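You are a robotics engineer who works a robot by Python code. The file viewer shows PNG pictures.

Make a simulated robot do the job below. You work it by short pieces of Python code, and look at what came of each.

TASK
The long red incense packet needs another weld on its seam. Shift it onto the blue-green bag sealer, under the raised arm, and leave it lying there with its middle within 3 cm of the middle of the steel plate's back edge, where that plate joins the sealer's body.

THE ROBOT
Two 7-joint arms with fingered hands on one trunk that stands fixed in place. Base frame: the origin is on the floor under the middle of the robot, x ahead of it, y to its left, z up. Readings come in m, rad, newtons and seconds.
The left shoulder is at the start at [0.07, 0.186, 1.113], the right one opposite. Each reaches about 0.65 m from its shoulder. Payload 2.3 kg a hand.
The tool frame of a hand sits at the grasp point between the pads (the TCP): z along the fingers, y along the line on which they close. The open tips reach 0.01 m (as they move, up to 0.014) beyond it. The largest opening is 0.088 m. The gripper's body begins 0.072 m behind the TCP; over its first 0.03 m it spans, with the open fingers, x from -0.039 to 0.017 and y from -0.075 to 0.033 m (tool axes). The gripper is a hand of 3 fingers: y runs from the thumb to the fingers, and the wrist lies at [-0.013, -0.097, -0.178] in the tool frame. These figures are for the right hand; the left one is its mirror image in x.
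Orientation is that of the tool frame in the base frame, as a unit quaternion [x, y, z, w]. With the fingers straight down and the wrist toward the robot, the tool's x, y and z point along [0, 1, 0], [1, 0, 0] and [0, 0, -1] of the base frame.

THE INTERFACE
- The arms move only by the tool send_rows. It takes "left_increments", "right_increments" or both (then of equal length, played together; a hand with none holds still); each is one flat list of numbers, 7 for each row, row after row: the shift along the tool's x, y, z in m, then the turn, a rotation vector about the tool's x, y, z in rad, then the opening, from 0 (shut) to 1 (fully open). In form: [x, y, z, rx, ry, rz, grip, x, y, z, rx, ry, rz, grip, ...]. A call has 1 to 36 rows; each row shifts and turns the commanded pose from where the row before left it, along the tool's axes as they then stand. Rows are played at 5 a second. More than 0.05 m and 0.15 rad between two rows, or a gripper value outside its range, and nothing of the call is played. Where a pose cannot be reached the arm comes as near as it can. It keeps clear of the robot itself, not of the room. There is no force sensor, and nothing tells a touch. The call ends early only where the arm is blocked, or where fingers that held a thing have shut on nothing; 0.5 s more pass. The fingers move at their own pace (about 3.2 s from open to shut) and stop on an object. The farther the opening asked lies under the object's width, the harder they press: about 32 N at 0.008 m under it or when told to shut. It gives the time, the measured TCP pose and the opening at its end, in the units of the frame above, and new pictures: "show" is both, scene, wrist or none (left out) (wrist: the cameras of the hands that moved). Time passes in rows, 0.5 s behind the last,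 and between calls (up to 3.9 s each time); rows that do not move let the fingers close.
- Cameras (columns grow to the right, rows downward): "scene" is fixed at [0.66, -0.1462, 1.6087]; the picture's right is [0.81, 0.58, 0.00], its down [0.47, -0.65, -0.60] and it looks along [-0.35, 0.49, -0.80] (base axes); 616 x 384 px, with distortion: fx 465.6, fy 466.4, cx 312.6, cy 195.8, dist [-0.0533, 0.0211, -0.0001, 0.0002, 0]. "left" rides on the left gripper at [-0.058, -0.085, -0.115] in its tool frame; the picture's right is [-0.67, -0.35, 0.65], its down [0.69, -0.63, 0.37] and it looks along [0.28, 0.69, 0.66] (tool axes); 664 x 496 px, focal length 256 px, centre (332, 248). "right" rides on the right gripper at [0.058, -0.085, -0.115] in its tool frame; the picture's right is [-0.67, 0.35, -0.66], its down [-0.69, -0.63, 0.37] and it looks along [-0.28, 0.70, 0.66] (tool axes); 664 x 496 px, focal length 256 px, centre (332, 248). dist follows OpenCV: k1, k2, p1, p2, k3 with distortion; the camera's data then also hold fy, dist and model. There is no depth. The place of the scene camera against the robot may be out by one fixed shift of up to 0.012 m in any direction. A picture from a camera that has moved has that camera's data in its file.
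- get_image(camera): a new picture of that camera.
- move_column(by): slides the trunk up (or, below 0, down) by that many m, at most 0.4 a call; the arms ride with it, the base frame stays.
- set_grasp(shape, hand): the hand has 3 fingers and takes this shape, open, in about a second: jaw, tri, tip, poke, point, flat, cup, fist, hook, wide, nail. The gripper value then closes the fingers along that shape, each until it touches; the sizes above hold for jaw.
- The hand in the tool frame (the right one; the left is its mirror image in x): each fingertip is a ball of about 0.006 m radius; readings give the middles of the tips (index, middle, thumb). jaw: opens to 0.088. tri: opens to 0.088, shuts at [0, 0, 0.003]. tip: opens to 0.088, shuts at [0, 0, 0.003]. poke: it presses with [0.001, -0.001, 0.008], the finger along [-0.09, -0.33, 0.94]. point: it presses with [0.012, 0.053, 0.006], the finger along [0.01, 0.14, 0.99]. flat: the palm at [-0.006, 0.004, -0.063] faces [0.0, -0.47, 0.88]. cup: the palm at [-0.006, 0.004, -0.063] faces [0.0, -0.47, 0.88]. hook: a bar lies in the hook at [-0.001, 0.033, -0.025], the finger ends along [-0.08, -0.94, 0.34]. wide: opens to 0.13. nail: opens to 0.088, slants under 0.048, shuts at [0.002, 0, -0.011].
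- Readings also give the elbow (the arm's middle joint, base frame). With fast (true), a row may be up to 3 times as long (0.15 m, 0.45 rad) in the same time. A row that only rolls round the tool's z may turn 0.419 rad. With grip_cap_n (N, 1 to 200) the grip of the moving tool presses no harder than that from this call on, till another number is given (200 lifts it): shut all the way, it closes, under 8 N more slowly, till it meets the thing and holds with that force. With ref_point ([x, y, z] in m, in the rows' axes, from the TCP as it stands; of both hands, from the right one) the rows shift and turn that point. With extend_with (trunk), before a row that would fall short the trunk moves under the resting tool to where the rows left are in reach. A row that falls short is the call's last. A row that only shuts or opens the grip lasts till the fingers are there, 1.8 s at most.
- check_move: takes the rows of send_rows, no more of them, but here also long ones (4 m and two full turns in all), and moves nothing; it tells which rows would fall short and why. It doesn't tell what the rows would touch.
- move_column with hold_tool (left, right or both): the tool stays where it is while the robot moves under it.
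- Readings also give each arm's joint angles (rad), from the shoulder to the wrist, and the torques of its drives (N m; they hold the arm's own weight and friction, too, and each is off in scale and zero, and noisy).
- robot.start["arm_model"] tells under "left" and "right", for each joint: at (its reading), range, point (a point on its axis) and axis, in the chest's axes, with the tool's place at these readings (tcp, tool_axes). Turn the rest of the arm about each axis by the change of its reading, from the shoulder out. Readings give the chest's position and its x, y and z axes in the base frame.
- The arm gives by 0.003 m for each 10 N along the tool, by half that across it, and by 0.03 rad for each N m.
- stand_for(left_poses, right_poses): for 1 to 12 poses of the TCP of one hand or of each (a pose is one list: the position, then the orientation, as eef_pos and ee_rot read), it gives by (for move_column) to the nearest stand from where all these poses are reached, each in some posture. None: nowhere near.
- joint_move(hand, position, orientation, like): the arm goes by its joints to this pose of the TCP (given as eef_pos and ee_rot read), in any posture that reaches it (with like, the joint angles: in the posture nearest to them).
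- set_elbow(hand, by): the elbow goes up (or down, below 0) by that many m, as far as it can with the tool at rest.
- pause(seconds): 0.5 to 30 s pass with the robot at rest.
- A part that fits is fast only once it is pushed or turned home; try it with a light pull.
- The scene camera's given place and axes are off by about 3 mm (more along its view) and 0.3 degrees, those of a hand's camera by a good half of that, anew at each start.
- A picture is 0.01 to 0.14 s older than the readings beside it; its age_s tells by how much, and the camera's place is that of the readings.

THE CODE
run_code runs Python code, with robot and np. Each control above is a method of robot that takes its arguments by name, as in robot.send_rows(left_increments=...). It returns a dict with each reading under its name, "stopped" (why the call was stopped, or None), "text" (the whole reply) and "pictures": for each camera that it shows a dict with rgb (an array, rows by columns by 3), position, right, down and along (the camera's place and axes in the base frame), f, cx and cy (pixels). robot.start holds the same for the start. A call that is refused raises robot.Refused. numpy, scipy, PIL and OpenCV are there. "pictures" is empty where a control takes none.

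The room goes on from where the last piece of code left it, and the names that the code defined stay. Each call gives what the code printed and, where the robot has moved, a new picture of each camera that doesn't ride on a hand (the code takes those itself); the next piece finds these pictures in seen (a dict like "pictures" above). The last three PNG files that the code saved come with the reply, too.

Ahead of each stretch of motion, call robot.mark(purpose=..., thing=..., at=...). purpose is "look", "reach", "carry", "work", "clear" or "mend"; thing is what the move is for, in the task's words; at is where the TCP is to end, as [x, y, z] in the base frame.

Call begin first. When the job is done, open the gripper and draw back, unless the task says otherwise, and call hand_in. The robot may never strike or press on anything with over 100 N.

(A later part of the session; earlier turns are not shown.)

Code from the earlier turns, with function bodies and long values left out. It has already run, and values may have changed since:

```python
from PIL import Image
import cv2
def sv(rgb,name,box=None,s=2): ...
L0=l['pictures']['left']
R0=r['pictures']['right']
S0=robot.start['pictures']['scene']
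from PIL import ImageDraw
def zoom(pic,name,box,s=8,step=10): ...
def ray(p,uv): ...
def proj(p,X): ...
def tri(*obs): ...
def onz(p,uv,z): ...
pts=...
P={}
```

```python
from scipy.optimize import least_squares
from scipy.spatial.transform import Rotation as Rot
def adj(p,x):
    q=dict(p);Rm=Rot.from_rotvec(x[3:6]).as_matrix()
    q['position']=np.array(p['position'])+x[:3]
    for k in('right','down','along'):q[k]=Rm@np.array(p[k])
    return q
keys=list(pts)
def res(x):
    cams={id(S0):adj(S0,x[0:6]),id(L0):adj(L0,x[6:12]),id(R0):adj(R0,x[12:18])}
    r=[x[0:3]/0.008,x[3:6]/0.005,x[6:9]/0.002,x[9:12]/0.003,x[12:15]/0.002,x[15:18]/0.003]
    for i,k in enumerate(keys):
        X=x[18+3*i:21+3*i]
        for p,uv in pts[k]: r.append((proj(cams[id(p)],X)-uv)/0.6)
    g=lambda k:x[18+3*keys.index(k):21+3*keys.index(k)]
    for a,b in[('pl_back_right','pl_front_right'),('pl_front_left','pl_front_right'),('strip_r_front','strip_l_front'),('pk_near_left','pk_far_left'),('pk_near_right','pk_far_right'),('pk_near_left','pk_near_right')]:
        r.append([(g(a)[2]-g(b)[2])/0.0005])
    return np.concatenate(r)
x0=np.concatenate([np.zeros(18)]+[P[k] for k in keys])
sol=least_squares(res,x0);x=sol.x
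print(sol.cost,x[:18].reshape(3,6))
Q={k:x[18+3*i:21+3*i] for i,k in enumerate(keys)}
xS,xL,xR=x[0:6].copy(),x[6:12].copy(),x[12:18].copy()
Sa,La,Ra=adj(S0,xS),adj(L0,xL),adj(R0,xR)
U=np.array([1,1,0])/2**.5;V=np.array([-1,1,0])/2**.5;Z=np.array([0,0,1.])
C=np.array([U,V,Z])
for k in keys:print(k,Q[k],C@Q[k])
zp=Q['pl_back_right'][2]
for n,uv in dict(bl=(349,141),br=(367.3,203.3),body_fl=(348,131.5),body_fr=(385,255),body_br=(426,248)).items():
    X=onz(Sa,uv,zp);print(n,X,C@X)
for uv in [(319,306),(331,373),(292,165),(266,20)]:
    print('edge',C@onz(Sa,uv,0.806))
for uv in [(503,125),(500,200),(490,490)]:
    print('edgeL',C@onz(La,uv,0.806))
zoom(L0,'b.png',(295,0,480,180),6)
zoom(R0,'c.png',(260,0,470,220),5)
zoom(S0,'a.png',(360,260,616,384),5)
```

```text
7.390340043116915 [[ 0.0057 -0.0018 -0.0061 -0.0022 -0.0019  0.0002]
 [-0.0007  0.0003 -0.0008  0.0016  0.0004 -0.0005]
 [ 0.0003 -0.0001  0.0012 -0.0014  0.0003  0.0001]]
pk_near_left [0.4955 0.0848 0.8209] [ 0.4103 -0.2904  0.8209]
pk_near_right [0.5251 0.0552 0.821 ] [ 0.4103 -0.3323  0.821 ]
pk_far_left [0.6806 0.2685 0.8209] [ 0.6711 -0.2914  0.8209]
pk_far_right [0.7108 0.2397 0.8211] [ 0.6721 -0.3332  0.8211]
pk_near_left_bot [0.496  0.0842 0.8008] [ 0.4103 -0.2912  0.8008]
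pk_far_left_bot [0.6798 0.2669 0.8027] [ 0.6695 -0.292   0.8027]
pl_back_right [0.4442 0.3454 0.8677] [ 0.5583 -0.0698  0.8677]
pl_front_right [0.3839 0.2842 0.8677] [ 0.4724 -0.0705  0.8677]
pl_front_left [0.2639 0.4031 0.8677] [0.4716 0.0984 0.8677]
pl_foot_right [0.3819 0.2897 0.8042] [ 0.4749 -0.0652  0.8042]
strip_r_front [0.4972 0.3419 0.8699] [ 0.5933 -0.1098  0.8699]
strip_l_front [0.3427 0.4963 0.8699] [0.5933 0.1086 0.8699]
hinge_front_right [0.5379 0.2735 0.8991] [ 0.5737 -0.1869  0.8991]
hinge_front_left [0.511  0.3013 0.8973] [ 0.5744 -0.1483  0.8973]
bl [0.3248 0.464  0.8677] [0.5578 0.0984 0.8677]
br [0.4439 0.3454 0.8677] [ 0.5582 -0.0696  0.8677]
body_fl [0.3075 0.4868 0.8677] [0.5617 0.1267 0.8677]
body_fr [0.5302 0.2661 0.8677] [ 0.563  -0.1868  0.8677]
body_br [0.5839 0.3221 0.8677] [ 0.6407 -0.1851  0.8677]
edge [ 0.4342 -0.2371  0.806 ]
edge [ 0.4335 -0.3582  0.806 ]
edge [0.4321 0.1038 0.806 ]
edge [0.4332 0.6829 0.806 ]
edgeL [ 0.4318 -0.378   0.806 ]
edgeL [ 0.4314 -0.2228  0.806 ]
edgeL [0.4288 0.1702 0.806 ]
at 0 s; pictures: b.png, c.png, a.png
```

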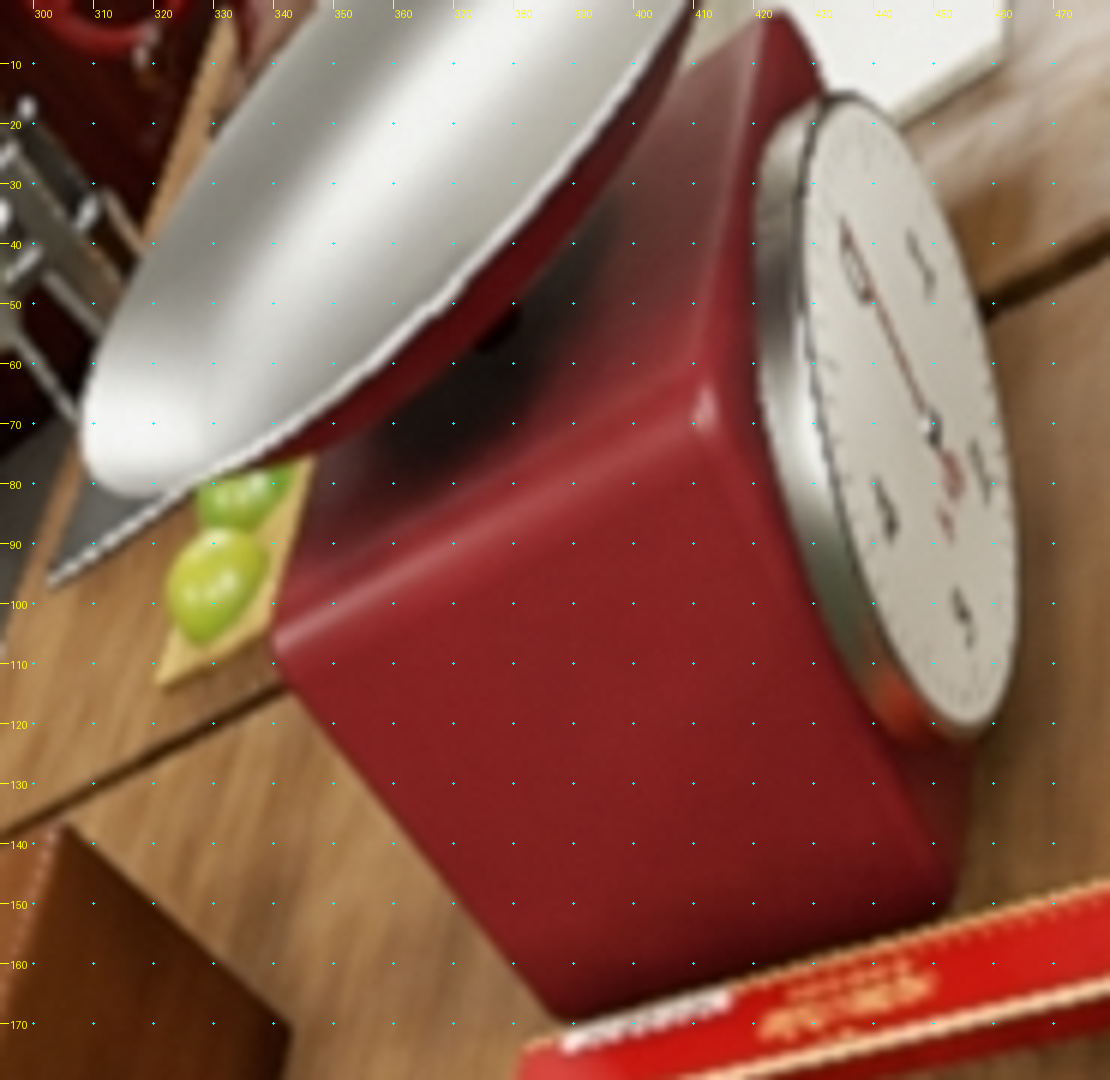

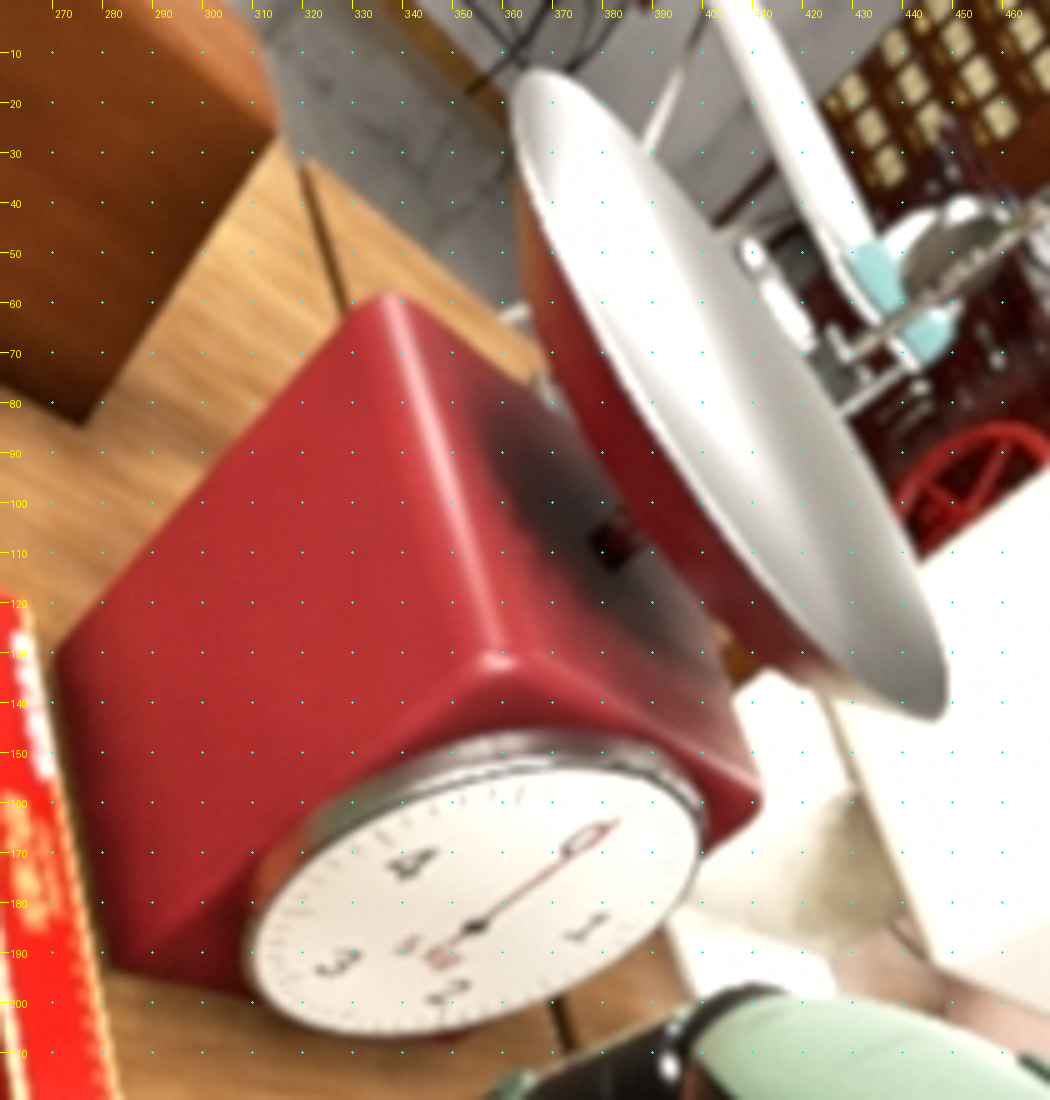

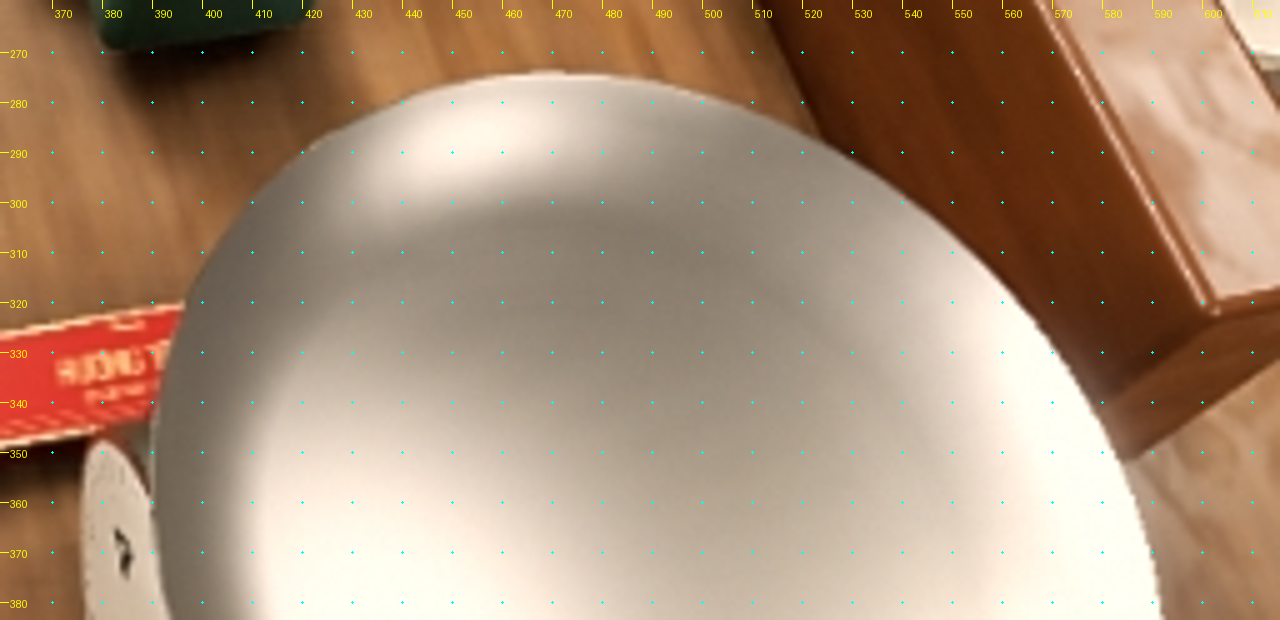

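```python
for k,o in {'scale_top_fl':[(La,(412,67)),(Ra,(359,132))],'scale_top_bl':[(La,(340,107)),(Ra,(337,58))],'scale_top_fr':[(La,(423,2)),(Ra,(411,158))],
 'scale_bot_fl':[(La,(453,150)),(Ra,(282,193))],'scale_bot_bl':[(La,(389,170)),(Ra,(270.5,130))],'dial_c':[(La,(449.5,70.5)),(Ra,(354.5,185))],
 'wall_bot':[(La,(343,171)),(Ra,(276,85))],'wall_top':[(La,(305,137)),(Ra,(315,26)),(Sa,(602,322))]}.items():
    X,e=tri(*o);print(k,C@X,e)
rim=[(Sa,u) for u in [(390,350),(396,321),(421,290),(470,274),(524,287),(560,317),(583,352),(592,382)]]+[(La,u) for u in [(308,72),(318,82),(345,70),(380,38),(405,5),(330,21)]]+[(Ra,u) for u in [(367,13.5),(362,22),(380,72),(410,116),(445,143),(449,132),(420,73),(390,31)]]
def rr(x): return [np.linalg.norm((C@onz(p,u,x[2]))[:2]-x[:2])-x[3] for p,u in rim]
s=least_squares(rr,[0.6,-0.42,1.03,0.12]);print('pan',s.x,np.round(s.fun,4))
def onu(p,uv,u):
    o,d=ray(p,uv);return o+d*(u-o@U)/(d@U)
for uv,u in [((389,76),0.6),((391,108),0.6),((404,229),0.6),((378,78),0.58),((381,108),0.58),((382,112),0.587),((394,225),0.587)]: print('arm',C@onu(Sa,uv,u))
for uv in [(104,1),(160,70)]: print('armR bottom',C@onu(Ra,uv,0.586))
for uv in [(317,291),(378,235)]: print('armL bottom',C@onu(La,uv,0.586))
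for h in('left','right'):print(C@robot.start[h+'_eef_pos'])
print(C@[0.07,0.186,1.113],C@[0.07,-0.186,1.113])
```

```text
scale_top_fl [ 0.5181 -0.3729  0.9914] [array([0. , 0.1]), array([ 0.1, -0. ])]
scale_top_bl [ 0.6661 -0.3701  0.9949] [array([-0.1, -0.3]), array([-0.3,  0.1])]
scale_top_fr [ 0.5164 -0.5167  0.9972] [array([0.1, 0.3]), array([ 0.2, -0.1])]
scale_bot_fl [ 0.5147 -0.3508  0.8085] [array([0.2, 0.3]), array([ 0.4, -0.2])]
scale_bot_bl [ 0.6601 -0.3474  0.8113] [array([-0.3, -0.7]), array([-0.8,  0.4])]
dial_c [ 0.4988 -0.4509  0.9033] [array([0. , 0.1]), array([ 0.1, -0. ])]
wall_bot [ 0.8288 -0.3993  0.801 ] [array([-0. , -0.1]), array([-0.1,  0.1])]
wall_top [ 0.8259 -0.3969  0.9554] [array([ 0.1, -0.2]), array([-0.4, -0.8]), array([-0.2,  0.6])]
pan [ 0.5936 -0.4514  1.0631  0.1174] [-0.002  -0.0008 -0.0009 -0.0003  0.0007 -0.0022 -0.0027 -0.003  -0.0016 -0.0029 -0.0002  0.0008 -0.0012  0.009  -0.0002 -0.0027  0.0069  0.0056
 -0.0055  0.0001 -0.0032  0.0062]
arm [0.6    0.0338 1.0888]
arm [ 0.6    -0.0003  1.0464]
arm [ 0.6    -0.1607  0.9046]
arm [0.58   0.0316 1.0889]
arm [ 0.58   -0.0049  1.0535]
arm [0.587  0.0057 1.0334]
arm [ 0.587  -0.1449  0.8971]
armR bottom [ 0.586  -0.0878  0.9412]
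armR bottom [ 0.586  -0.14    0.8961]
armL bottom [ 0.586  -0.0056  1.0094]
armL bottom [ 0.586  -0.13    0.9042]
[0.4423 0.0144 1.121 ]
[ 0.2729 -0.1859  1.0392]
[0.181 0.082 1.113] [-0.082 -0.181  1.113]
at 0 s; pictures: none, as the robot has not moved
```

```python
def W(u,v,z): return C.T@np.array([u,v,z])
def ori(t,yaw=0,roll=0):
    t=np.radians(t);z=-Z*np.cos(t)+U*np.sin(t);y=-V;x=np.cross(y,z)
    return Rot.from_rotvec(Z*np.radians(yaw))*Rot.from_rotvec(U*np.radians(roll))*Rot.from_matrix(np.array([x,y,z]).T)
def pose(p,R):return list(map(float,p))+list(map(float,R.as_quat()))
for t in(0,10,20,30,40):
    R=ori(t)
    ps=[pose(W(*a),R) for a in[(0.5,-0.312,0.819),(0.48,-0.312,0.88),(0.375,-0.28,0.90),(0.375,-0.1,0.905),(0.39,0.014,0.905),(0.517,0.014,0.905),(0.517,0.014,0.886),(0.47,0.014,0.98)]]
    r=robot.stand_for(left_poses=ps);print(t,r['text'])
```

```text
0 by: None
10 by: None
20 by: -0.2
30 by: -0.2
40 by: -0.3
at 0 s; pictures: scene
```

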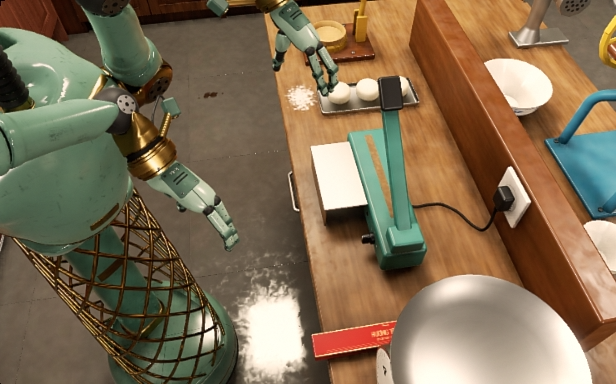

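```python
AM=robot.start['arm_model'];chest0=np.array(robot.start['chest position']);CA=np.array(robot.start['chest axes']).T
def fk(q,h='left',dz=0):
    m=AM[h];Rm=np.eye(3);t=np.zeros(3);ps=[]
    for i in range(7):
        p=np.array(m['point'][i]);a=np.array(m['axis'][i]);a=a/np.linalg.norm(a)
        ps.append(Rm@p+t)
        Ri=Rot.from_rotvec(a*(q[i]-m['at'][i])).as_matrix()
        t=t+Rm@(p-Ri@p);Rm=Rm@Ri
    c=chest0+Z*dz
    return CA@(Rm@np.array(m['tcp'])+t)+c,CA@Rm@np.array(m['tool_axes']).T,[CA@p+c for p in ps]
q0=np.array(AM['left']['at']);print(fk(q0))
def ik(p,R,q,h='left',dz=0,w=0.003):
    lo,hi=np.array(AM[h]['range']).T
    def f(x):
        a,b,_=fk(x,h,dz);return np.concatenate([a-p,0.2*Rot.from_matrix(b@R.as_matrix().T).as_rotvec(),w*(x-q)])
    s=least_squares(f,np.clip(q,lo+.03,hi-.03),bounds=(lo+.02,hi-.02));return s.x,np.linalg.norm(s.fun[:6])
way=[(0.5,-0.312,0.819),(0.48,-0.312,0.88),(0.375,-0.28,0.90),(0.375,-0.1,0.905),(0.39,0.014,0.905),(0.517,0.014,0.886),(0.47,0.014,0.98)]
for t in(15,25,35):
  for dz in(-0.1,-0.2):
    print('tilt',t,'dz',dz);q=q0
    for a in way:
        q,e=ik(W(*a),ori(t),q,dz=dz);ps=fk(q,dz=dz)[2];print(' ',a,round(e,4),np.round(q,2),'elb',np.round(C@ps[3],3),'wr',np.round(C@ps[5],3))
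```

```text
(array([0.2989, 0.3212, 1.1204]), array([[-0.0001,  1.    ,  0.0027],
       [ 1.    ,  0.0001,  0.0009],
       [ 0.0009,  0.0027, -1.    ]]), [array([0.0698, 0.132 , 1.1124]), array([0.0698, 0.1857, 1.1124]), array([0.0913, 0.1624, 1.1732]), array([0.15  , 0.1288, 1.3202]), array([0.1735, 0.1958, 1.327 ]), array([0.2016, 0.3337, 1.298 ]), array([0.2347, 0.3337, 1.2542])])
tilt 15 dz -0.1
  (0.5, -0.312, 0.819) 0.0001 [ 1.85 -0.35 -0.77  0.95 -1.54  0.82  1.52] elb [ 0.289 -0.116  1.057] wr [ 0.466 -0.215  0.994]
  (0.48, -0.312, 0.88) 0.0001 [ 2.09 -0.38 -0.62  1.08 -1.74  0.84  1.61] elb [ 0.269 -0.109  1.105] wr [ 0.446 -0.215  1.055]
  (0.375, -0.28, 0.9) 0.0001 [ 2.64 -0.38 -0.02  1.76 -1.82  0.46  1.43] elb [ 0.207 -0.064  1.188] wr [ 0.341 -0.183  1.075]
  (0.375, -0.1, 0.905) 0.0002 [ 2.95 -0.28 -0.46  2.45 -1.59  0.8   0.65] elb [ 0.188 -0.     1.227] wr [ 0.341 -0.003  1.08 ]
  (0.39, 0.014, 0.905) 0.0001 [ 2.95 -0.05 -1.03  2.46 -1.97  0.99  0.37] elb [0.226 0.048 1.235] wr [0.356 0.111 1.08 ]
  (0.517, 0.014, 0.886) 0.0001 [ 2.6   0.28 -0.92  1.81 -1.95  1.05  0.58] elb [0.324 0.053 1.19 ] wr [0.483 0.111 1.061]
  (0.47, 0.014, 0.98) 0.0 [ 2.83 -0.01 -1.08  1.9  -2.11  1.27  0.8 ] elb [0.25  0.038 1.227] wr [0.436 0.111 1.155]
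tilt 15 dz -0.2
  (0.5, -0.312, 0.819) 0.0002 [ 2.03 -0.34 -0.85  0.85 -1.71  1.03  1.76] elb [ 0.284 -0.105  0.997] wr [ 0.466 -0.215  0.994]
  (0.48, -0.312, 0.88) 0.0 [ 2.15 -0.36 -0.9   0.8  -1.76  1.16  1.9 ] elb [ 0.271 -0.099  1.021] wr [ 0.446 -0.215  1.055]
  (0.375, -0.28, 0.9) 0.0002 [ 2.81 -0.38 -0.11  1.52 -2.24  0.77  1.92] elb [ 0.187 -0.041  1.107] wr [ 0.341 -0.183  1.075]
  (0.375, -0.1, 0.905) 0.0274 [ 2.95 -0.38 -0.75  2.04 -1.99  1.27  1.14] elb [ 0.172 -0.009  1.123] wr [0.379 0.002 1.076]
  (0.39, 0.014, 0.905) 0.0001 [ 2.95 -0.34 -1.23  2.18 -2.15  1.45  0.76] elb [0.178 0.007 1.13 ] wr [0.356 0.111 1.08 ]
  (0.517, 0.014, 0.886) 0.0001 [ 2.66  0.1  -1.12  1.61 -2.03  1.39  0.87] elb [0.292 0.031 1.107] wr [0.483 0.111 1.061]
  (0.47, 0.014, 0.98) 0.0 [ 2.83 -0.06 -1.23  1.5  -2.14  1.64  1.1 ] elb [0.241 0.032 1.129] wr [0.436 0.111 1.155]
tilt 25 dz -0.1
  (0.5, -0.312, 0.819) 0.0001 [ 1.98 -0.38 -0.51  1.16 -1.52  0.53  1.22] elb [ 0.274 -0.117  1.081] wr [ 0.436 -0.215  0.986]
  (0.48, -0.312, 0.88) 0.0001 [ 2.23 -0.38 -0.36  1.28 -1.8   0.52  1.41] elb [ 0.256 -0.102  1.128] wr [ 0.416 -0.215  1.046]
  (0.375, -0.28, 0.9) 0.0003 [ 2.7  -0.38  0.11  1.86 -1.59  0.21  1.13] elb [ 0.197 -0.058  1.194] wr [ 0.311 -0.183  1.067]
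  (0.375, -0.1, 0.905) 0.013 [ 2.95 -0.38 -0.44  2.49 -1.41  0.79  0.48] elb [ 0.171 -0.016  1.22 ] wr [ 0.327 -0.01   1.077]
  (0.39, 0.014, 0.905) 0.0174 [ 2.95 -0.07 -1.07  2.49 -1.88  0.99  0.2 ] elb [0.223 0.046 1.236] wr [0.35  0.114 1.079]
  (0.517, 0.014, 0.886) 0.0 [ 2.67  0.24 -0.93  2.   -1.75  0.94  0.26] elb [0.311 0.054 1.2  ] wr [0.453 0.111 1.053]
  (0.47, 0.014, 0.98) 0.0 [ 2.88 -0.1  -1.1   2.07 -1.98  1.17  0.57] elb [0.228 0.032 1.232] wr [0.406 0.111 1.146]
tilt 25 dz -0.2
  (0.5, -0.312, 0.819) 0.0001 [ 2.2  -0.38 -0.55  1.11 -1.86  0.71  1.59] elb [ 0.261 -0.102  1.024] wr [ 0.436 -0.215  0.986]
  (0.48, -0.312, 0.88) 0.0001 [ 2.36 -0.38 -0.49  1.07 -2.07  0.81  1.79] elb [ 0.246 -0.089  1.052] wr [ 0.416 -0.215  1.047]
  (0.375, -0.28, 0.9) 0.0001 [ 2.9  -0.38  0.03  1.64 -2.39  0.54  1.96] elb [ 0.172 -0.03   1.113] wr [ 0.311 -0.183  1.067]
  (0.375, -0.1, 0.905) 0.0475 [ 2.95 -0.38 -0.77  2.11 -1.9   1.21  0.93] elb [ 0.172 -0.009  1.123] wr [0.376 0.011 1.064]
  (0.39, 0.014, 0.905) 0.0095 [ 2.95 -0.38 -1.3   2.29 -2.07  1.42  0.55] elb [0.17  0.002 1.128] wr [0.337 0.119 1.069]
  (0.517, 0.014, 0.886) 0.0001 [ 2.68 -0.01 -1.17  1.81 -1.88  1.3   0.63] elb [0.272 0.018 1.113] wr [0.453 0.111 1.053]
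  (0.47, 0.014, 0.98) 0.0 [ 2.84 -0.19 -1.3   1.69 -2.04  1.55  0.9 ] elb [0.218 0.015 1.129] wr [0.406 0.111 1.146]
tilt 35 dz -0.1
  (0.5, -0.312, 0.819) 0.0006 [ 2.06 -0.38 -0.32  1.31 -1.13  0.29  0.64] elb [ 0.267 -0.115  1.094] wr [ 0.409 -0.215  0.972]
  (0.48, -0.312, 0.88) 0.0003 [ 2.31 -0.38 -0.2   1.43 -1.53  0.25  0.99] elb [ 0.246 -0.098  1.139] wr [ 0.388 -0.215  1.033]
  (0.375, -0.28, 0.9) 0.0003 [ 2.64 -0.13  0.42  1.94 -2.07 -0.32  1.36] elb [ 0.242 -0.036  1.2  ] wr [ 0.283 -0.183  1.053]
  (0.375, -0.1, 0.905) 0.0313 [ 2.95  0.9   0.41  2.49 -1.84 -0.78  0.51] elb [0.338 0.169 1.155] wr [ 0.313 -0.028  1.08 ]
  (0.39, 0.014, 0.905) 0.0387 [ 2.74  2.13  1.22  2.49 -1.51 -1.65 -0.53] elb [0.302 0.251 0.914] wr [0.349 0.122 1.077]
  (0.517, 0.014, 0.886) 0.0 [ 2.71  2.06  0.92  2.16 -1.8  -1.31 -0.78] elb [0.312 0.249 0.925] wr [0.425 0.111 1.039]
  (0.47, 0.014, 0.98) 0.0 [ 2.86  1.84  1.16  2.24 -1.56 -1.6  -0.52] elb [0.339 0.244 0.972] wr [0.378 0.111 1.133]
tilt 35 dz -0.2
  (0.5, -0.312, 0.819) 0.0001 [ 2.32 -0.38 -0.33  1.29 -1.89  0.4   1.39] elb [ 0.248 -0.095  1.042] wr [ 0.408 -0.215  0.972]
  (0.48, -0.312, 0.88) 0.0001 [ 2.49 -0.38 -0.27  1.27 -2.24  0.5   1.73] elb [ 0.229 -0.079  1.069] wr [ 0.388 -0.215  1.033]
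  (0.375, -0.28, 0.9) 0.0022 [ 2.95 -0.33  0.2   1.74 -2.84  0.3   2.29] elb [ 0.17  -0.019  1.119] wr [ 0.285 -0.185  1.053]
  (0.375, -0.1, 0.905) 0.0649 [ 2.95 -0.38 -0.8   2.26 -1.71  1.17  0.59] elb [ 0.172 -0.008  1.124] wr [0.364 0.029 1.04 ]
  (0.39, 0.014, 0.905) 0.0214 [ 2.95 -0.38 -1.38  2.41 -1.97  1.4   0.29] elb [0.169 0.003 1.128] wr [0.319 0.132 1.05 ]
  (0.517, 0.014, 0.886) 0.0 [ 2.69 -0.09 -1.2   2.   -1.71  1.25  0.37] elb [0.258 0.005 1.115] wr [0.425 0.111 1.039]
  (0.47, 0.014, 0.98) 0.0 [ 2.84 -0.3  -1.36  1.88 -1.93  1.48  0.69] elb [ 0.198 -0.001  1.126] wr [0.378 0.111 1.133]
at 0 s; pictures: none, as the robot has not moved
```

```python
for t in(10,15,20,25):
  for dz in(0,-0.05,-0.08):
    print('tilt',t,'dz',dz);q=q0
    for a in way:
        q,e=ik(W(*a),ori(t),q,dz=dz);ps=fk(q,dz=dz)[2];print(' ',a,round(e,4),np.round(q,2))
Rr=Rot.from_quat(robot.start['right_ee_rot'])
for t in(10,15,20,25):
    print(t,[robot.stand_for(left_poses=[pose(W(*a),ori(t))])['by'] for a in way],[robot.stand_for(left_poses=[pose(W(*a),ori(t))],right_poses=[pose([0.32,-0.17,1.04],Rr)])['by'] for a in way])
```

```text
tilt 10 dz 0
  (0.5, -0.312, 0.819) 0.0006 [ 1.47 -0.17 -0.78  0.5  -1.58  0.74  1.66]
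  (0.48, -0.312, 0.88) 0.0001 [ 1.77 -0.34 -0.72  0.95 -1.5   0.81  1.5 ]
  (0.375, -0.28, 0.9) 0.0003 [ 2.3  -0.38 -0.08  1.73 -1.25  0.47  0.88]
  (0.375, -0.1, 0.905) 0.0001 [ 2.44 -0.17 -0.46  2.43 -1.12  0.95  0.16]
  (0.39, 0.014, 0.905) 0.0001 [ 2.42  0.19 -0.93  2.44 -1.51  1.12 -0.1 ]
  (0.517, 0.014, 0.886) 0.0001 [ 2.15  0.36 -0.87  1.72 -1.62  1.17  0.37]
  (0.47, 0.014, 0.98) 0.0 [ 2.45  0.09 -1.09  2.   -1.79  1.31  0.46]
tilt 10 dz -0.05
  (0.5, -0.312, 0.819) 0.0003 [ 1.67 -0.24 -0.76  0.73 -1.57  0.82  1.6 ]
  (0.48, -0.312, 0.88) 0.0001 [ 1.9  -0.37 -0.75  0.99 -1.56  0.9   1.58]
  (0.375, -0.28, 0.9) 0.0002 [ 2.47 -0.38 -0.08  1.74 -1.56  0.5   1.2 ]
  (0.375, -0.1, 0.905) 0.0002 [ 2.72 -0.14 -0.45  2.43 -1.4   0.79  0.42]
  (0.39, 0.014, 0.905) 0.0001 [ 2.77  0.14 -0.97  2.45 -1.82  0.93  0.19]
  (0.517, 0.014, 0.886) 0.0001 [ 2.42  0.37 -0.86  1.74 -1.88  1.07  0.54]
  (0.47, 0.014, 0.98) 0.0 [ 2.7   0.08 -1.05  1.93 -2.03  1.24  0.7 ]
tilt 10 dz -0.08
  (0.5, -0.312, 0.819) 0.0002 [ 1.75 -0.26 -0.77  0.79 -1.59  0.87  1.62]
  (0.48, -0.312, 0.88) 0.0 [ 1.96 -0.37 -0.78  0.98 -1.61  0.96  1.65]
  (0.375, -0.28, 0.9) 0.0001 [ 2.55 -0.38 -0.08  1.72 -1.74  0.55  1.39]
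  (0.375, -0.1, 0.905) 0.0002 [ 2.9  -0.07 -0.4   2.41 -1.64  0.66  0.65]
  (0.39, 0.014, 0.905) 0.0001 [ 2.95  0.1  -0.96  2.42 -2.02  0.89  0.44]
  (0.517, 0.014, 0.886) 0.0001 [ 2.57  0.38 -0.85  1.73 -2.05  1.02  0.68]
  (0.47, 0.014, 0.98) 0.0 [ 2.83  0.09 -1.01  1.86 -2.18  1.23  0.87]
tilt 15 dz 0
  (0.5, -0.312, 0.819) 0.0002 [ 1.54 -0.26 -0.74  0.71 -1.46  0.65  1.44]
  (0.48, -0.312, 0.88) 0.0001 [ 1.83 -0.38 -0.64  1.06 -1.47  0.69  1.36]
  (0.375, -0.28, 0.9) 0.0004 [ 2.33 -0.38 -0.01  1.78 -1.02  0.38  0.6 ]
  (0.375, -0.1, 0.905) 0.0001 [ 2.45 -0.18 -0.41  2.49 -0.96  0.95 -0.01]
  (0.39, 0.014, 0.905) 0.0027 [ 2.42  0.2  -0.93  2.49 -1.42  1.13 -0.25]
  (0.517, 0.014, 0.886) 0.0001 [ 2.18  0.34 -0.86  1.81 -1.53  1.13  0.22]
  (0.47, 0.014, 0.98) 0.0 [ 2.48  0.06 -1.09  2.09 -1.72  1.26  0.34]
tilt 15 dz -0.05
  (0.5, -0.312, 0.819) 0.0001 [ 1.71 -0.32 -0.75  0.88 -1.48  0.73  1.44]
  (0.48, -0.312, 0.88) 0.0001 [ 1.98 -0.38 -0.6   1.11 -1.62  0.74  1.47]
  (0.375, -0.28, 0.9) 0.0002 [ 2.5  -0.38 -0.01  1.8  -1.43  0.38  1.03]
  (0.375, -0.1, 0.905) 0.0015 [ 2.73 -0.2  -0.42  2.49 -1.25  0.8   0.27]
  (0.39, 0.014, 0.905) 0.0041 [ 2.77  0.13 -0.99  2.49 -1.73  0.94  0.06]
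  (0.517, 0.014, 0.886) 0.0001 [ 2.45  0.35 -0.87  1.84 -1.78  1.02  0.38]
  (0.47, 0.014, 0.98) 0.0 [ 2.72  0.04 -1.07  2.02 -1.96  1.2   0.58]
tilt 15 dz -0.08
  (0.5, -0.312, 0.819) 0.0001 [ 1.8  -0.34 -0.76  0.93 -1.51  0.78  1.48]
  (0.48, -0.312, 0.88) 0.0001 [ 2.06 -0.38 -0.6   1.1  -1.69  0.79  1.55]
  (0.375, -0.28, 0.9) 0.0002 [ 2.59 -0.38 -0.01  1.78 -1.67  0.42  1.28]
  (0.375, -0.1, 0.905) 0.0002 [ 2.91 -0.15 -0.39  2.48 -1.47  0.67  0.47]
  (0.39, 0.014, 0.905) 0.0003 [ 2.95  0.05 -0.99  2.49 -1.9   0.88  0.27]
  (0.517, 0.014, 0.886) 0.0001 [ 2.59  0.34 -0.87  1.83 -1.93  0.98  0.52]
  (0.47, 0.014, 0.98) 0.0 [ 2.83  0.03 -1.04  1.95 -2.09  1.19  0.74]
tilt 20 dz 0
  (0.5, -0.312, 0.819) 0.0001 [ 1.57 -0.34 -0.76  0.85 -1.3   0.58  1.25]
  (0.48, -0.312, 0.88) 0.0001 [ 1.9  -0.38 -0.49  1.16 -1.44  0.54  1.18]
  (0.375, -0.28, 0.9) 0.0005 [ 2.35 -0.38  0.05  1.83 -0.67  0.33  0.21]
  (0.375, -0.1, 0.905) 0.0096 [ 2.48 -0.11 -0.34  2.49 -0.84  0.86 -0.17]
  (0.39, 0.014, 0.905) 0.0127 [ 2.47  0.28 -0.92  2.49 -1.39  1.08 -0.37]
  (0.517, 0.014, 0.886) 0.0001 [ 2.26  0.38 -0.81  1.9  -1.47  1.03  0.04]
  (0.47, 0.014, 0.98) 0.0 [ 2.57  0.07 -1.05  2.18 -1.68  1.15  0.22]
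tilt 20 dz -0.05
  (0.5, -0.312, 0.819) 0.0001 [ 1.75 -0.38 -0.72  1.   -1.38  0.64  1.29]
  (0.48, -0.312, 0.88) 0.0001 [ 2.05 -0.38 -0.46  1.21 -1.62  0.59  1.34]
  (0.375, -0.28, 0.9) 0.0004 [ 2.53 -0.38  0.06  1.84 -1.17  0.28  0.73]
  (0.375, -0.1, 0.905) 0.0113 [ 2.76 -0.17 -0.37  2.49 -1.17  0.72  0.17]
  (0.39, 0.014, 0.905) 0.0147 [ 2.81  0.17 -0.98  2.49 -1.71  0.9  -0.02]
  (0.517, 0.014, 0.886) 0.0001 [ 2.52  0.37 -0.85  1.93 -1.71  0.92  0.22]
  (0.47, 0.014, 0.98) 0.0 [ 2.79  0.03 -1.04  2.11 -1.92  1.1   0.48]
tilt 20 dz -0.08
  (0.5, -0.312, 0.819) 0.0001 [ 1.85 -0.38 -0.67  1.05 -1.48  0.66  1.34]
  (0.48, -0.312, 0.88) 0.0001 [ 2.13 -0.38 -0.47  1.2  -1.73  0.63  1.44]
  (0.375, -0.28, 0.9) 0.0002 [ 2.62 -0.38  0.05  1.83 -1.53  0.3   1.11]
  (0.375, -0.1, 0.905) 0.0074 [ 2.93 -0.17 -0.36  2.49 -1.37  0.64  0.38]
  (0.39, 0.014, 0.905) 0.0111 [ 2.95  0.05 -1.    2.49 -1.87  0.88  0.19]
  (0.517, 0.014, 0.886) 0.0001 [ 2.63  0.33 -0.87  1.92 -1.84  0.91  0.36]
  (0.47, 0.014, 0.98) 0.0 [ 2.87 -0.01 -1.04  2.04 -2.03  1.13  0.63]
tilt 25 dz 0
  (0.5, -0.312, 0.819) 0.0002 [ 1.6  -0.38 -0.69  0.95 -1.16  0.49  1.03]
  (0.48, -0.312, 0.88) 0.0001 [ 1.95 -0.38 -0.39  1.24 -1.31  0.41  0.94]
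  (0.375, -0.28, 0.9) 0.0007 [ 2.36 -0.38  0.11  1.87 -0.25  0.34 -0.24]
  (0.375, -0.1, 0.905) 0.0188 [ 2.5   0.01 -0.23  2.49 -0.65  0.77 -0.44]
  (0.39, 0.014, 0.905) 0.0223 [ 2.53  0.38 -0.91  2.49 -1.36  1.02 -0.51]
  (0.517, 0.014, 0.886) 0.0001 [ 2.35  0.45 -0.76  1.98 -1.4   0.93 -0.16]
  (0.47, 0.014, 0.98) 0.0 [ 2.68  0.11 -1.    2.26 -1.62  1.02  0.07]
tilt 25 dz -0.05
  (0.5, -0.312, 0.819) 0.0002 [ 1.82 -0.38 -0.56  1.1  -1.33  0.49  1.08]
  (0.48, -0.312, 0.88) 0.0001 [ 2.11 -0.38 -0.36  1.29 -1.55  0.44  1.17]
  (0.375, -0.28, 0.9) 0.0008 [ 2.54 -0.38  0.12  1.89 -0.7   0.22  0.23]
  (0.375, -0.1, 0.905) 0.0209 [ 2.8  -0.07 -0.27  2.49 -1.01  0.57 -0.03]
  (0.39, 0.014, 0.905) 0.0252 [ 2.87  0.23 -0.98  2.49 -1.69  0.83 -0.11]
  (0.517, 0.014, 0.886) 0.0001 [ 2.62  0.42 -0.81  2.02 -1.64  0.8   0.04]
  (0.47, 0.014, 0.98) 0.0001 [ 2.87  0.04 -1.    2.19 -1.88  0.98  0.36]
tilt 25 dz -0.08
  (0.5, -0.312, 0.819) 0.0002 [ 1.92 -0.38 -0.53  1.15 -1.44  0.51  1.16]
  (0.48, -0.312, 0.88) 0.0001 [ 2.19 -0.38 -0.36  1.29 -1.7   0.48  1.32]
  (0.375, -0.28, 0.9) 0.0006 [ 2.64 -0.38  0.12  1.87 -1.22  0.2   0.76]
  (0.375, -0.1, 0.905) 0.017 [ 2.95  1.01  0.29  2.49 -1.84 -0.7   0.46]
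  (0.39, 0.014, 0.905) 0.0218 [ 2.66  2.16  1.17  2.49 -1.53 -1.6  -0.47]
  (0.517, 0.014, 0.886) 0.0001 [ 2.67  1.97  0.87  2.01 -1.66 -1.28 -0.78]
  (0.47, 0.014, 0.98) 0.0 [ 2.81  1.82  1.12  2.13 -1.48 -1.59 -0.52]
10 [None, 0.0, 0.0, 0.0, 0.0, 0.0, 0.0] [None, 0.0, 0.0, 0.0, 0.0, 0.0, 0.0]
15 [-0.1, 0.0, 0.0, 0.0, 0.0, 0.0, 0.0] [-0.1, 0.0, 0.0, 0.0, 0.0, 0.0, 0.0]
20 [-0.1, 0.0, -0.1, -0.1, 0.1, 0.0, 0.0] [-0.1, 0.0, -0.1, -0.1, -0.2, 0.0, 0.0]
25 [-0.1, -0.1, -0.1, 0.1, 0.1, 0.0, 0.0] [-0.1, -0.1, -0.1, -0.2, -0.2, 0.0, 0.0]
at 0 s; pictures: scene
```

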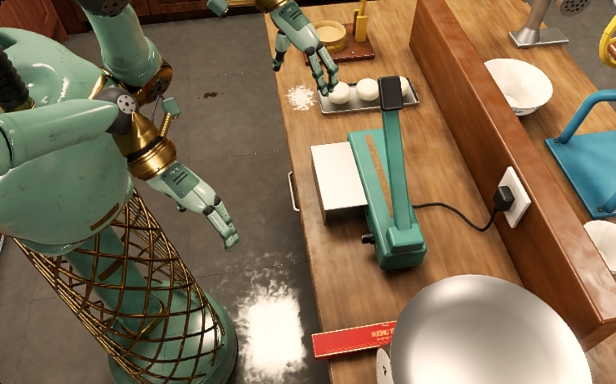

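```python
from scipy.interpolate import CubicSpline, PchipInterpolator
from scipy.spatial.transform import Slerp
st=robot.start
def cur(h):return np.array(st[h+'_eef_pos']),Rot.from_quat(st[h+'_ee_rot'])
def path(p0,R0_,wps,R1,g0,g1,n,rotend=1.0):
    Pp=np.array([p0]+list(wps));d=np.r_[0,np.cumsum(np.linalg.norm(np.diff(Pp,axis=0),axis=1))];d/=d[-1]
    f=PchipInterpolator(d,Pp@C.T)
    tt=np.arange(1,n+1)/n;s=0.35*tt+0.65*(3*tt**2-2*tt**3)
    sl=Slerp([0,1],Rot.concatenate([R0_,R1]))
    return [(C.T@f(a),sl(min(1,a/rotend)),g0+(g1-g0)*min(1,a)) for a in s]
def rows(p,R,seq):
    out=[]
    for q,Rq,g in seq:
        out+=list(R.inv().apply(q-p))+list((R.inv()*Rq).as_rotvec())+[g];p,R=q,Rq
    return [float(v) for v in out]
RG=ori(15);zt=RG.as_matrix()[:,2]
G=W(0.499,-0.312,0.819);PRE=G-0.06*zt
pl,Rl=cur('left');pr,Rr=cur('right')
sl=path(pl,Rl,[W(0.45,-0.2,1.0),PRE],RG,1,0.66,18)
sr=path(pr,Rr,[pr+[-0.01,-0.19,0]],Rr,1,1,10);sr+= [sr[-1]]*8
sl2=sl+path(PRE,RG,[G],RG,.66,.66,4);sr2=sr+[sr[-1]]*4
print(robot.check_move(left_increments=rows(pl,Rl,sl2),right_increments=rows(pr,Rr,sr2))['text'])
carry=[W(0.485,-0.308,0.86),W(0.43,-0.295,0.898),W(0.385,-0.235,0.906),W(0.385,-0.125,0.906),W(0.405,-0.055,0.906),W(0.46,0.005,0.906),W(0.516,0.014,0.90)]
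sl3=[sl[8],sl[-1],sl2[-1]]+path(G,RG,carry,RG,.66,.66,24);sr3=[sr[-1]]*len(sl3)
print(robot.check_move(left_increments=rows(pl,Rl,sl3),right_increments=rows(pr,Rr,sr3))['text'])
```

```text
every row is in reach
left fingertips at the last pose, as now bent (base frame): [[0.605, 0.094, 0.815], [0.615, 0.103, 0.818], [0.538, 0.167, 0.818]]
right fingertips at the last pose, as now bent (base frame): [[0.361, -0.124, 1.037], [0.362, -0.138, 1.036], [0.262, -0.129, 1.038]]
every row is in reach
left fingertips at the last pose, as now bent (base frame): [[0.386, 0.336, 0.896], [0.396, 0.345, 0.899], [0.319, 0.41, 0.899]]
right fingertips at the last pose, as now bent (base frame): [[0.361, -0.124, 1.037], [0.362, -0.138, 1.036], [0.262, -0.129, 1.038]]
at 0 s; pictures: scene
```

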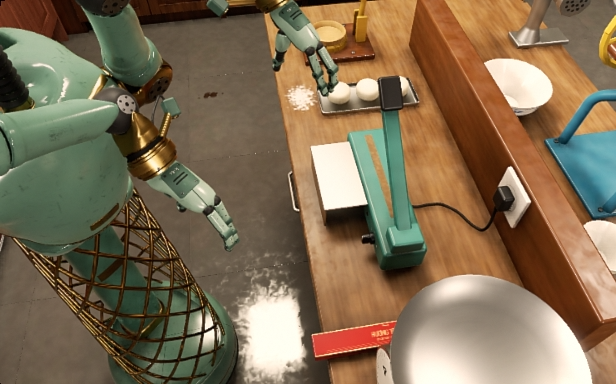

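```python
print([np.round(C@onu(Ra,uv,0.499),3) for uv in [(310,190),(318,175),(335,160),(365,152),(335,206)]])
PRE=W(0.476,-0.309,0.872)
sl=path(pl,Rl,[W(0.45,-0.2,1.0),PRE],RG,1,0.66,18)
robot.mark(purpose='reach',thing='long red incense packet',at=[float(v) for v in G])
st=robot.send_rows(left_increments=rows(pl,Rl,sl),right_increments=rows(pr,Rr,sr),show='both')
print(st['text']);print(C@st['left_eef_pos'])
L1=st['pictures']['left'];R1=st['pictures']['right'];S1=st['pictures']['scene']
sv(L1['rgb'],'l.png');sv(R1['rgb'],'r.png')
```

```text
[array([ 0.499, -0.378,  0.856]), array([ 0.499, -0.362,  0.899]), array([ 0.499, -0.362,  0.942]), array([ 0.499, -0.394,  0.979]), array([ 0.499, -0.472,  0.824])]
t: 5.4
left_eef_pos: [0.5535, 0.1163, 0.8721]
left_ee_rot: [0.916, 0.38, 0.118, -0.051]
left_width: 0.0577
left_shape: jaw
left_fingertips: [[-0.0049, 0.0347, 0.0023], [0.0093, 0.0353, 0.0027], [-0.0008, -0.0357, 0.0018]]
left_joint angles: [1.946, -0.204, -0.218, 1.154, -1.74, 0.438, 1.257]
left_joint torques: [7.08, -0.3, -0.37, -2.08, 0.17, -0.06, 0.02]
left_elbow: [0.2893, 0.1437, 1.1741]
right_eef_pos: [0.3131, -0.1277, 1.037]
right_ee_rot: [0.707, 0.707, -0.001, 0.0]
right_width: 0.0876
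right_shape: jaw
right_fingertips: [[0.0045, 0.049, 0.0014], [-0.0096, 0.0498, 0.0029], [-0.0002, -0.0501, 0.0008]]
right_joint angles: [2.62, 0.843, 1.126, 2.512, 1.618, 1.279, -1.541]
right_joint torques: [3.89, -0.52, 1.96, -1.92, -0.47, 0.0, 0.16]
right_elbow: [0.1614, -0.3428, 1.2526]
left joints allow a turn about the tool's z of: [0.524, -0.175]
right joints allow a turn about the tool's z of: [5.061, -0.873]
trunk travel left (down, up): [-0.671, 0.169]
chest position: [0.0052, -0.0003, 1.1129]
chest axes: [[1.0, 0.0, -0.0048], [0.0, 1.0, 0.0008], [0.0048, -0.0008, 1.0]]
[ 0.4736 -0.3091  0.8721]
at 5 s; pictures: scene, l.png, r.png
```

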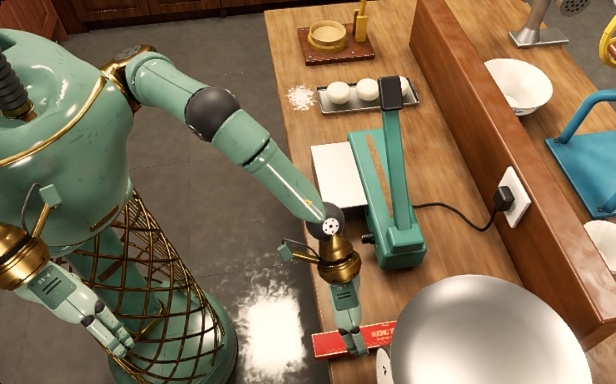

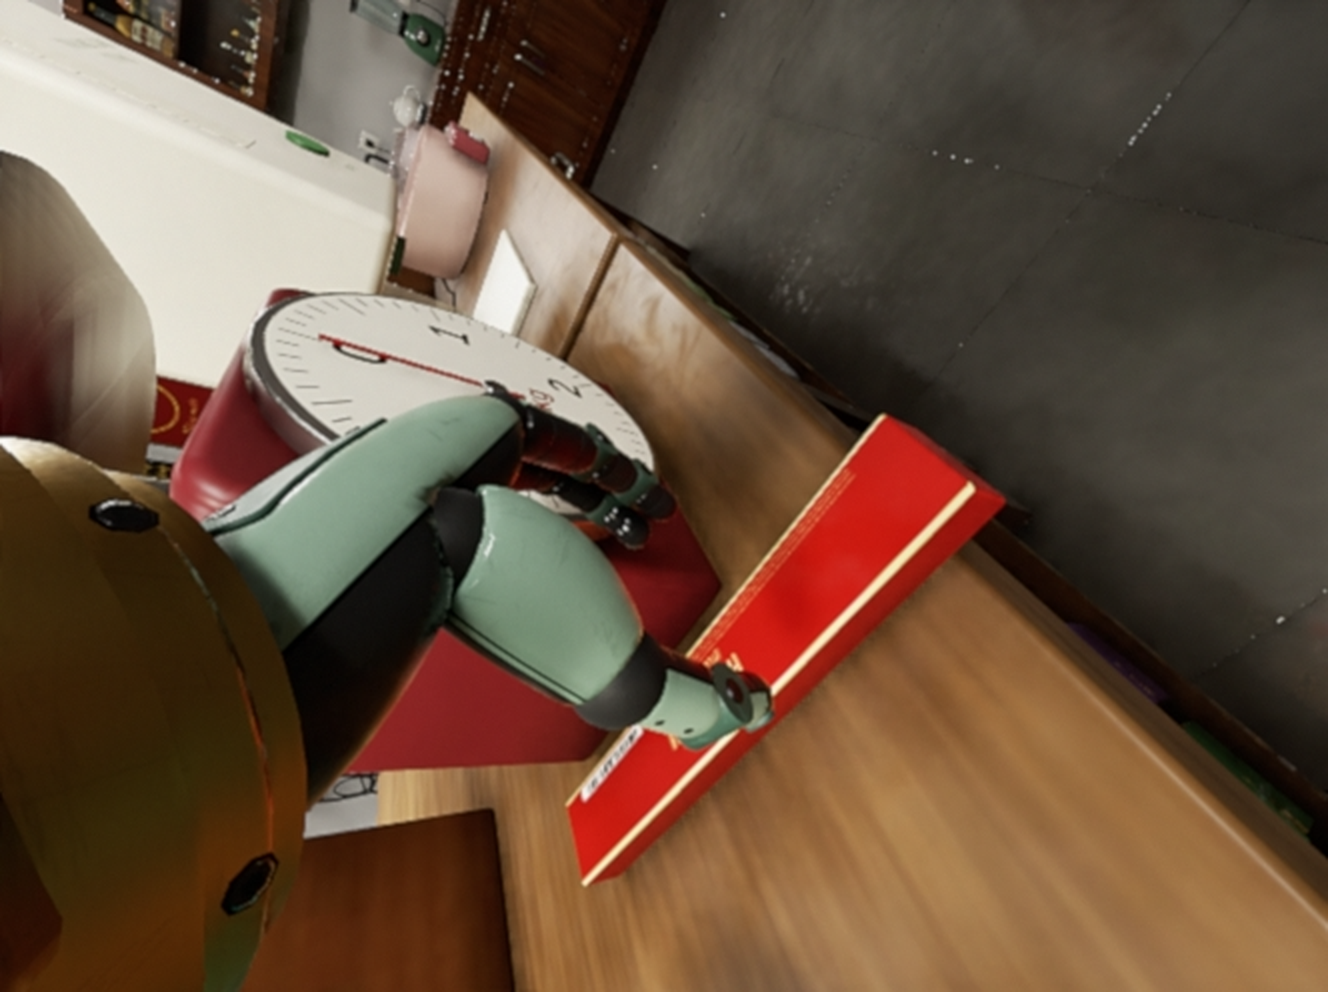

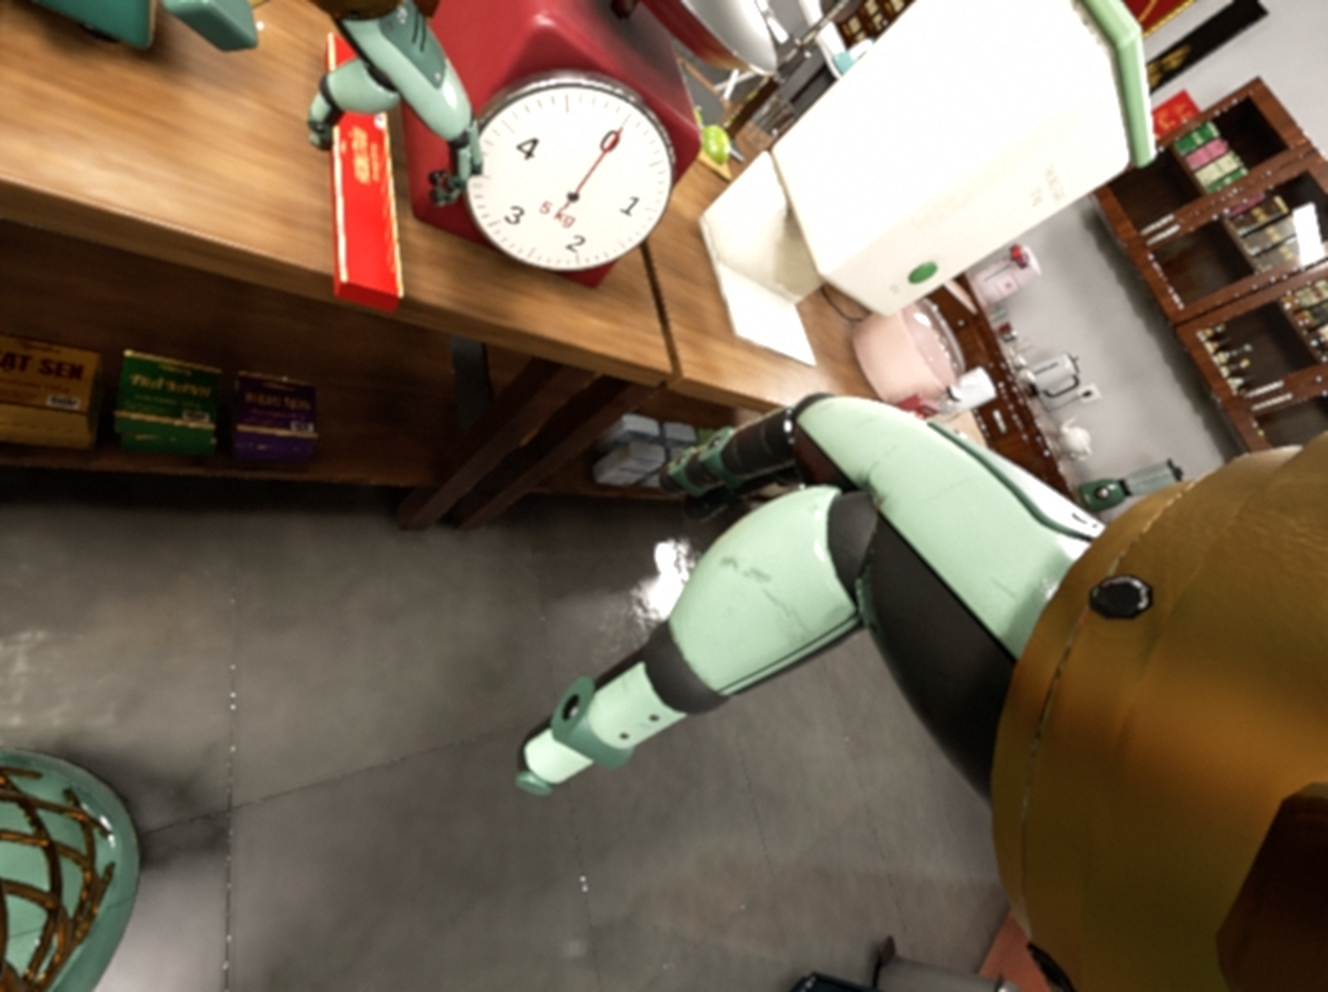

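```python
zoom(L1,'b.png',(270,190,520,455),5)
zoom(R1,'c.png',(140,0,360,170),6)
zoom(seen['scene'],'a.png',(300,290,420,384),10)
```

```text
at 5 s; pictures: b.png, c.png, a.png
```

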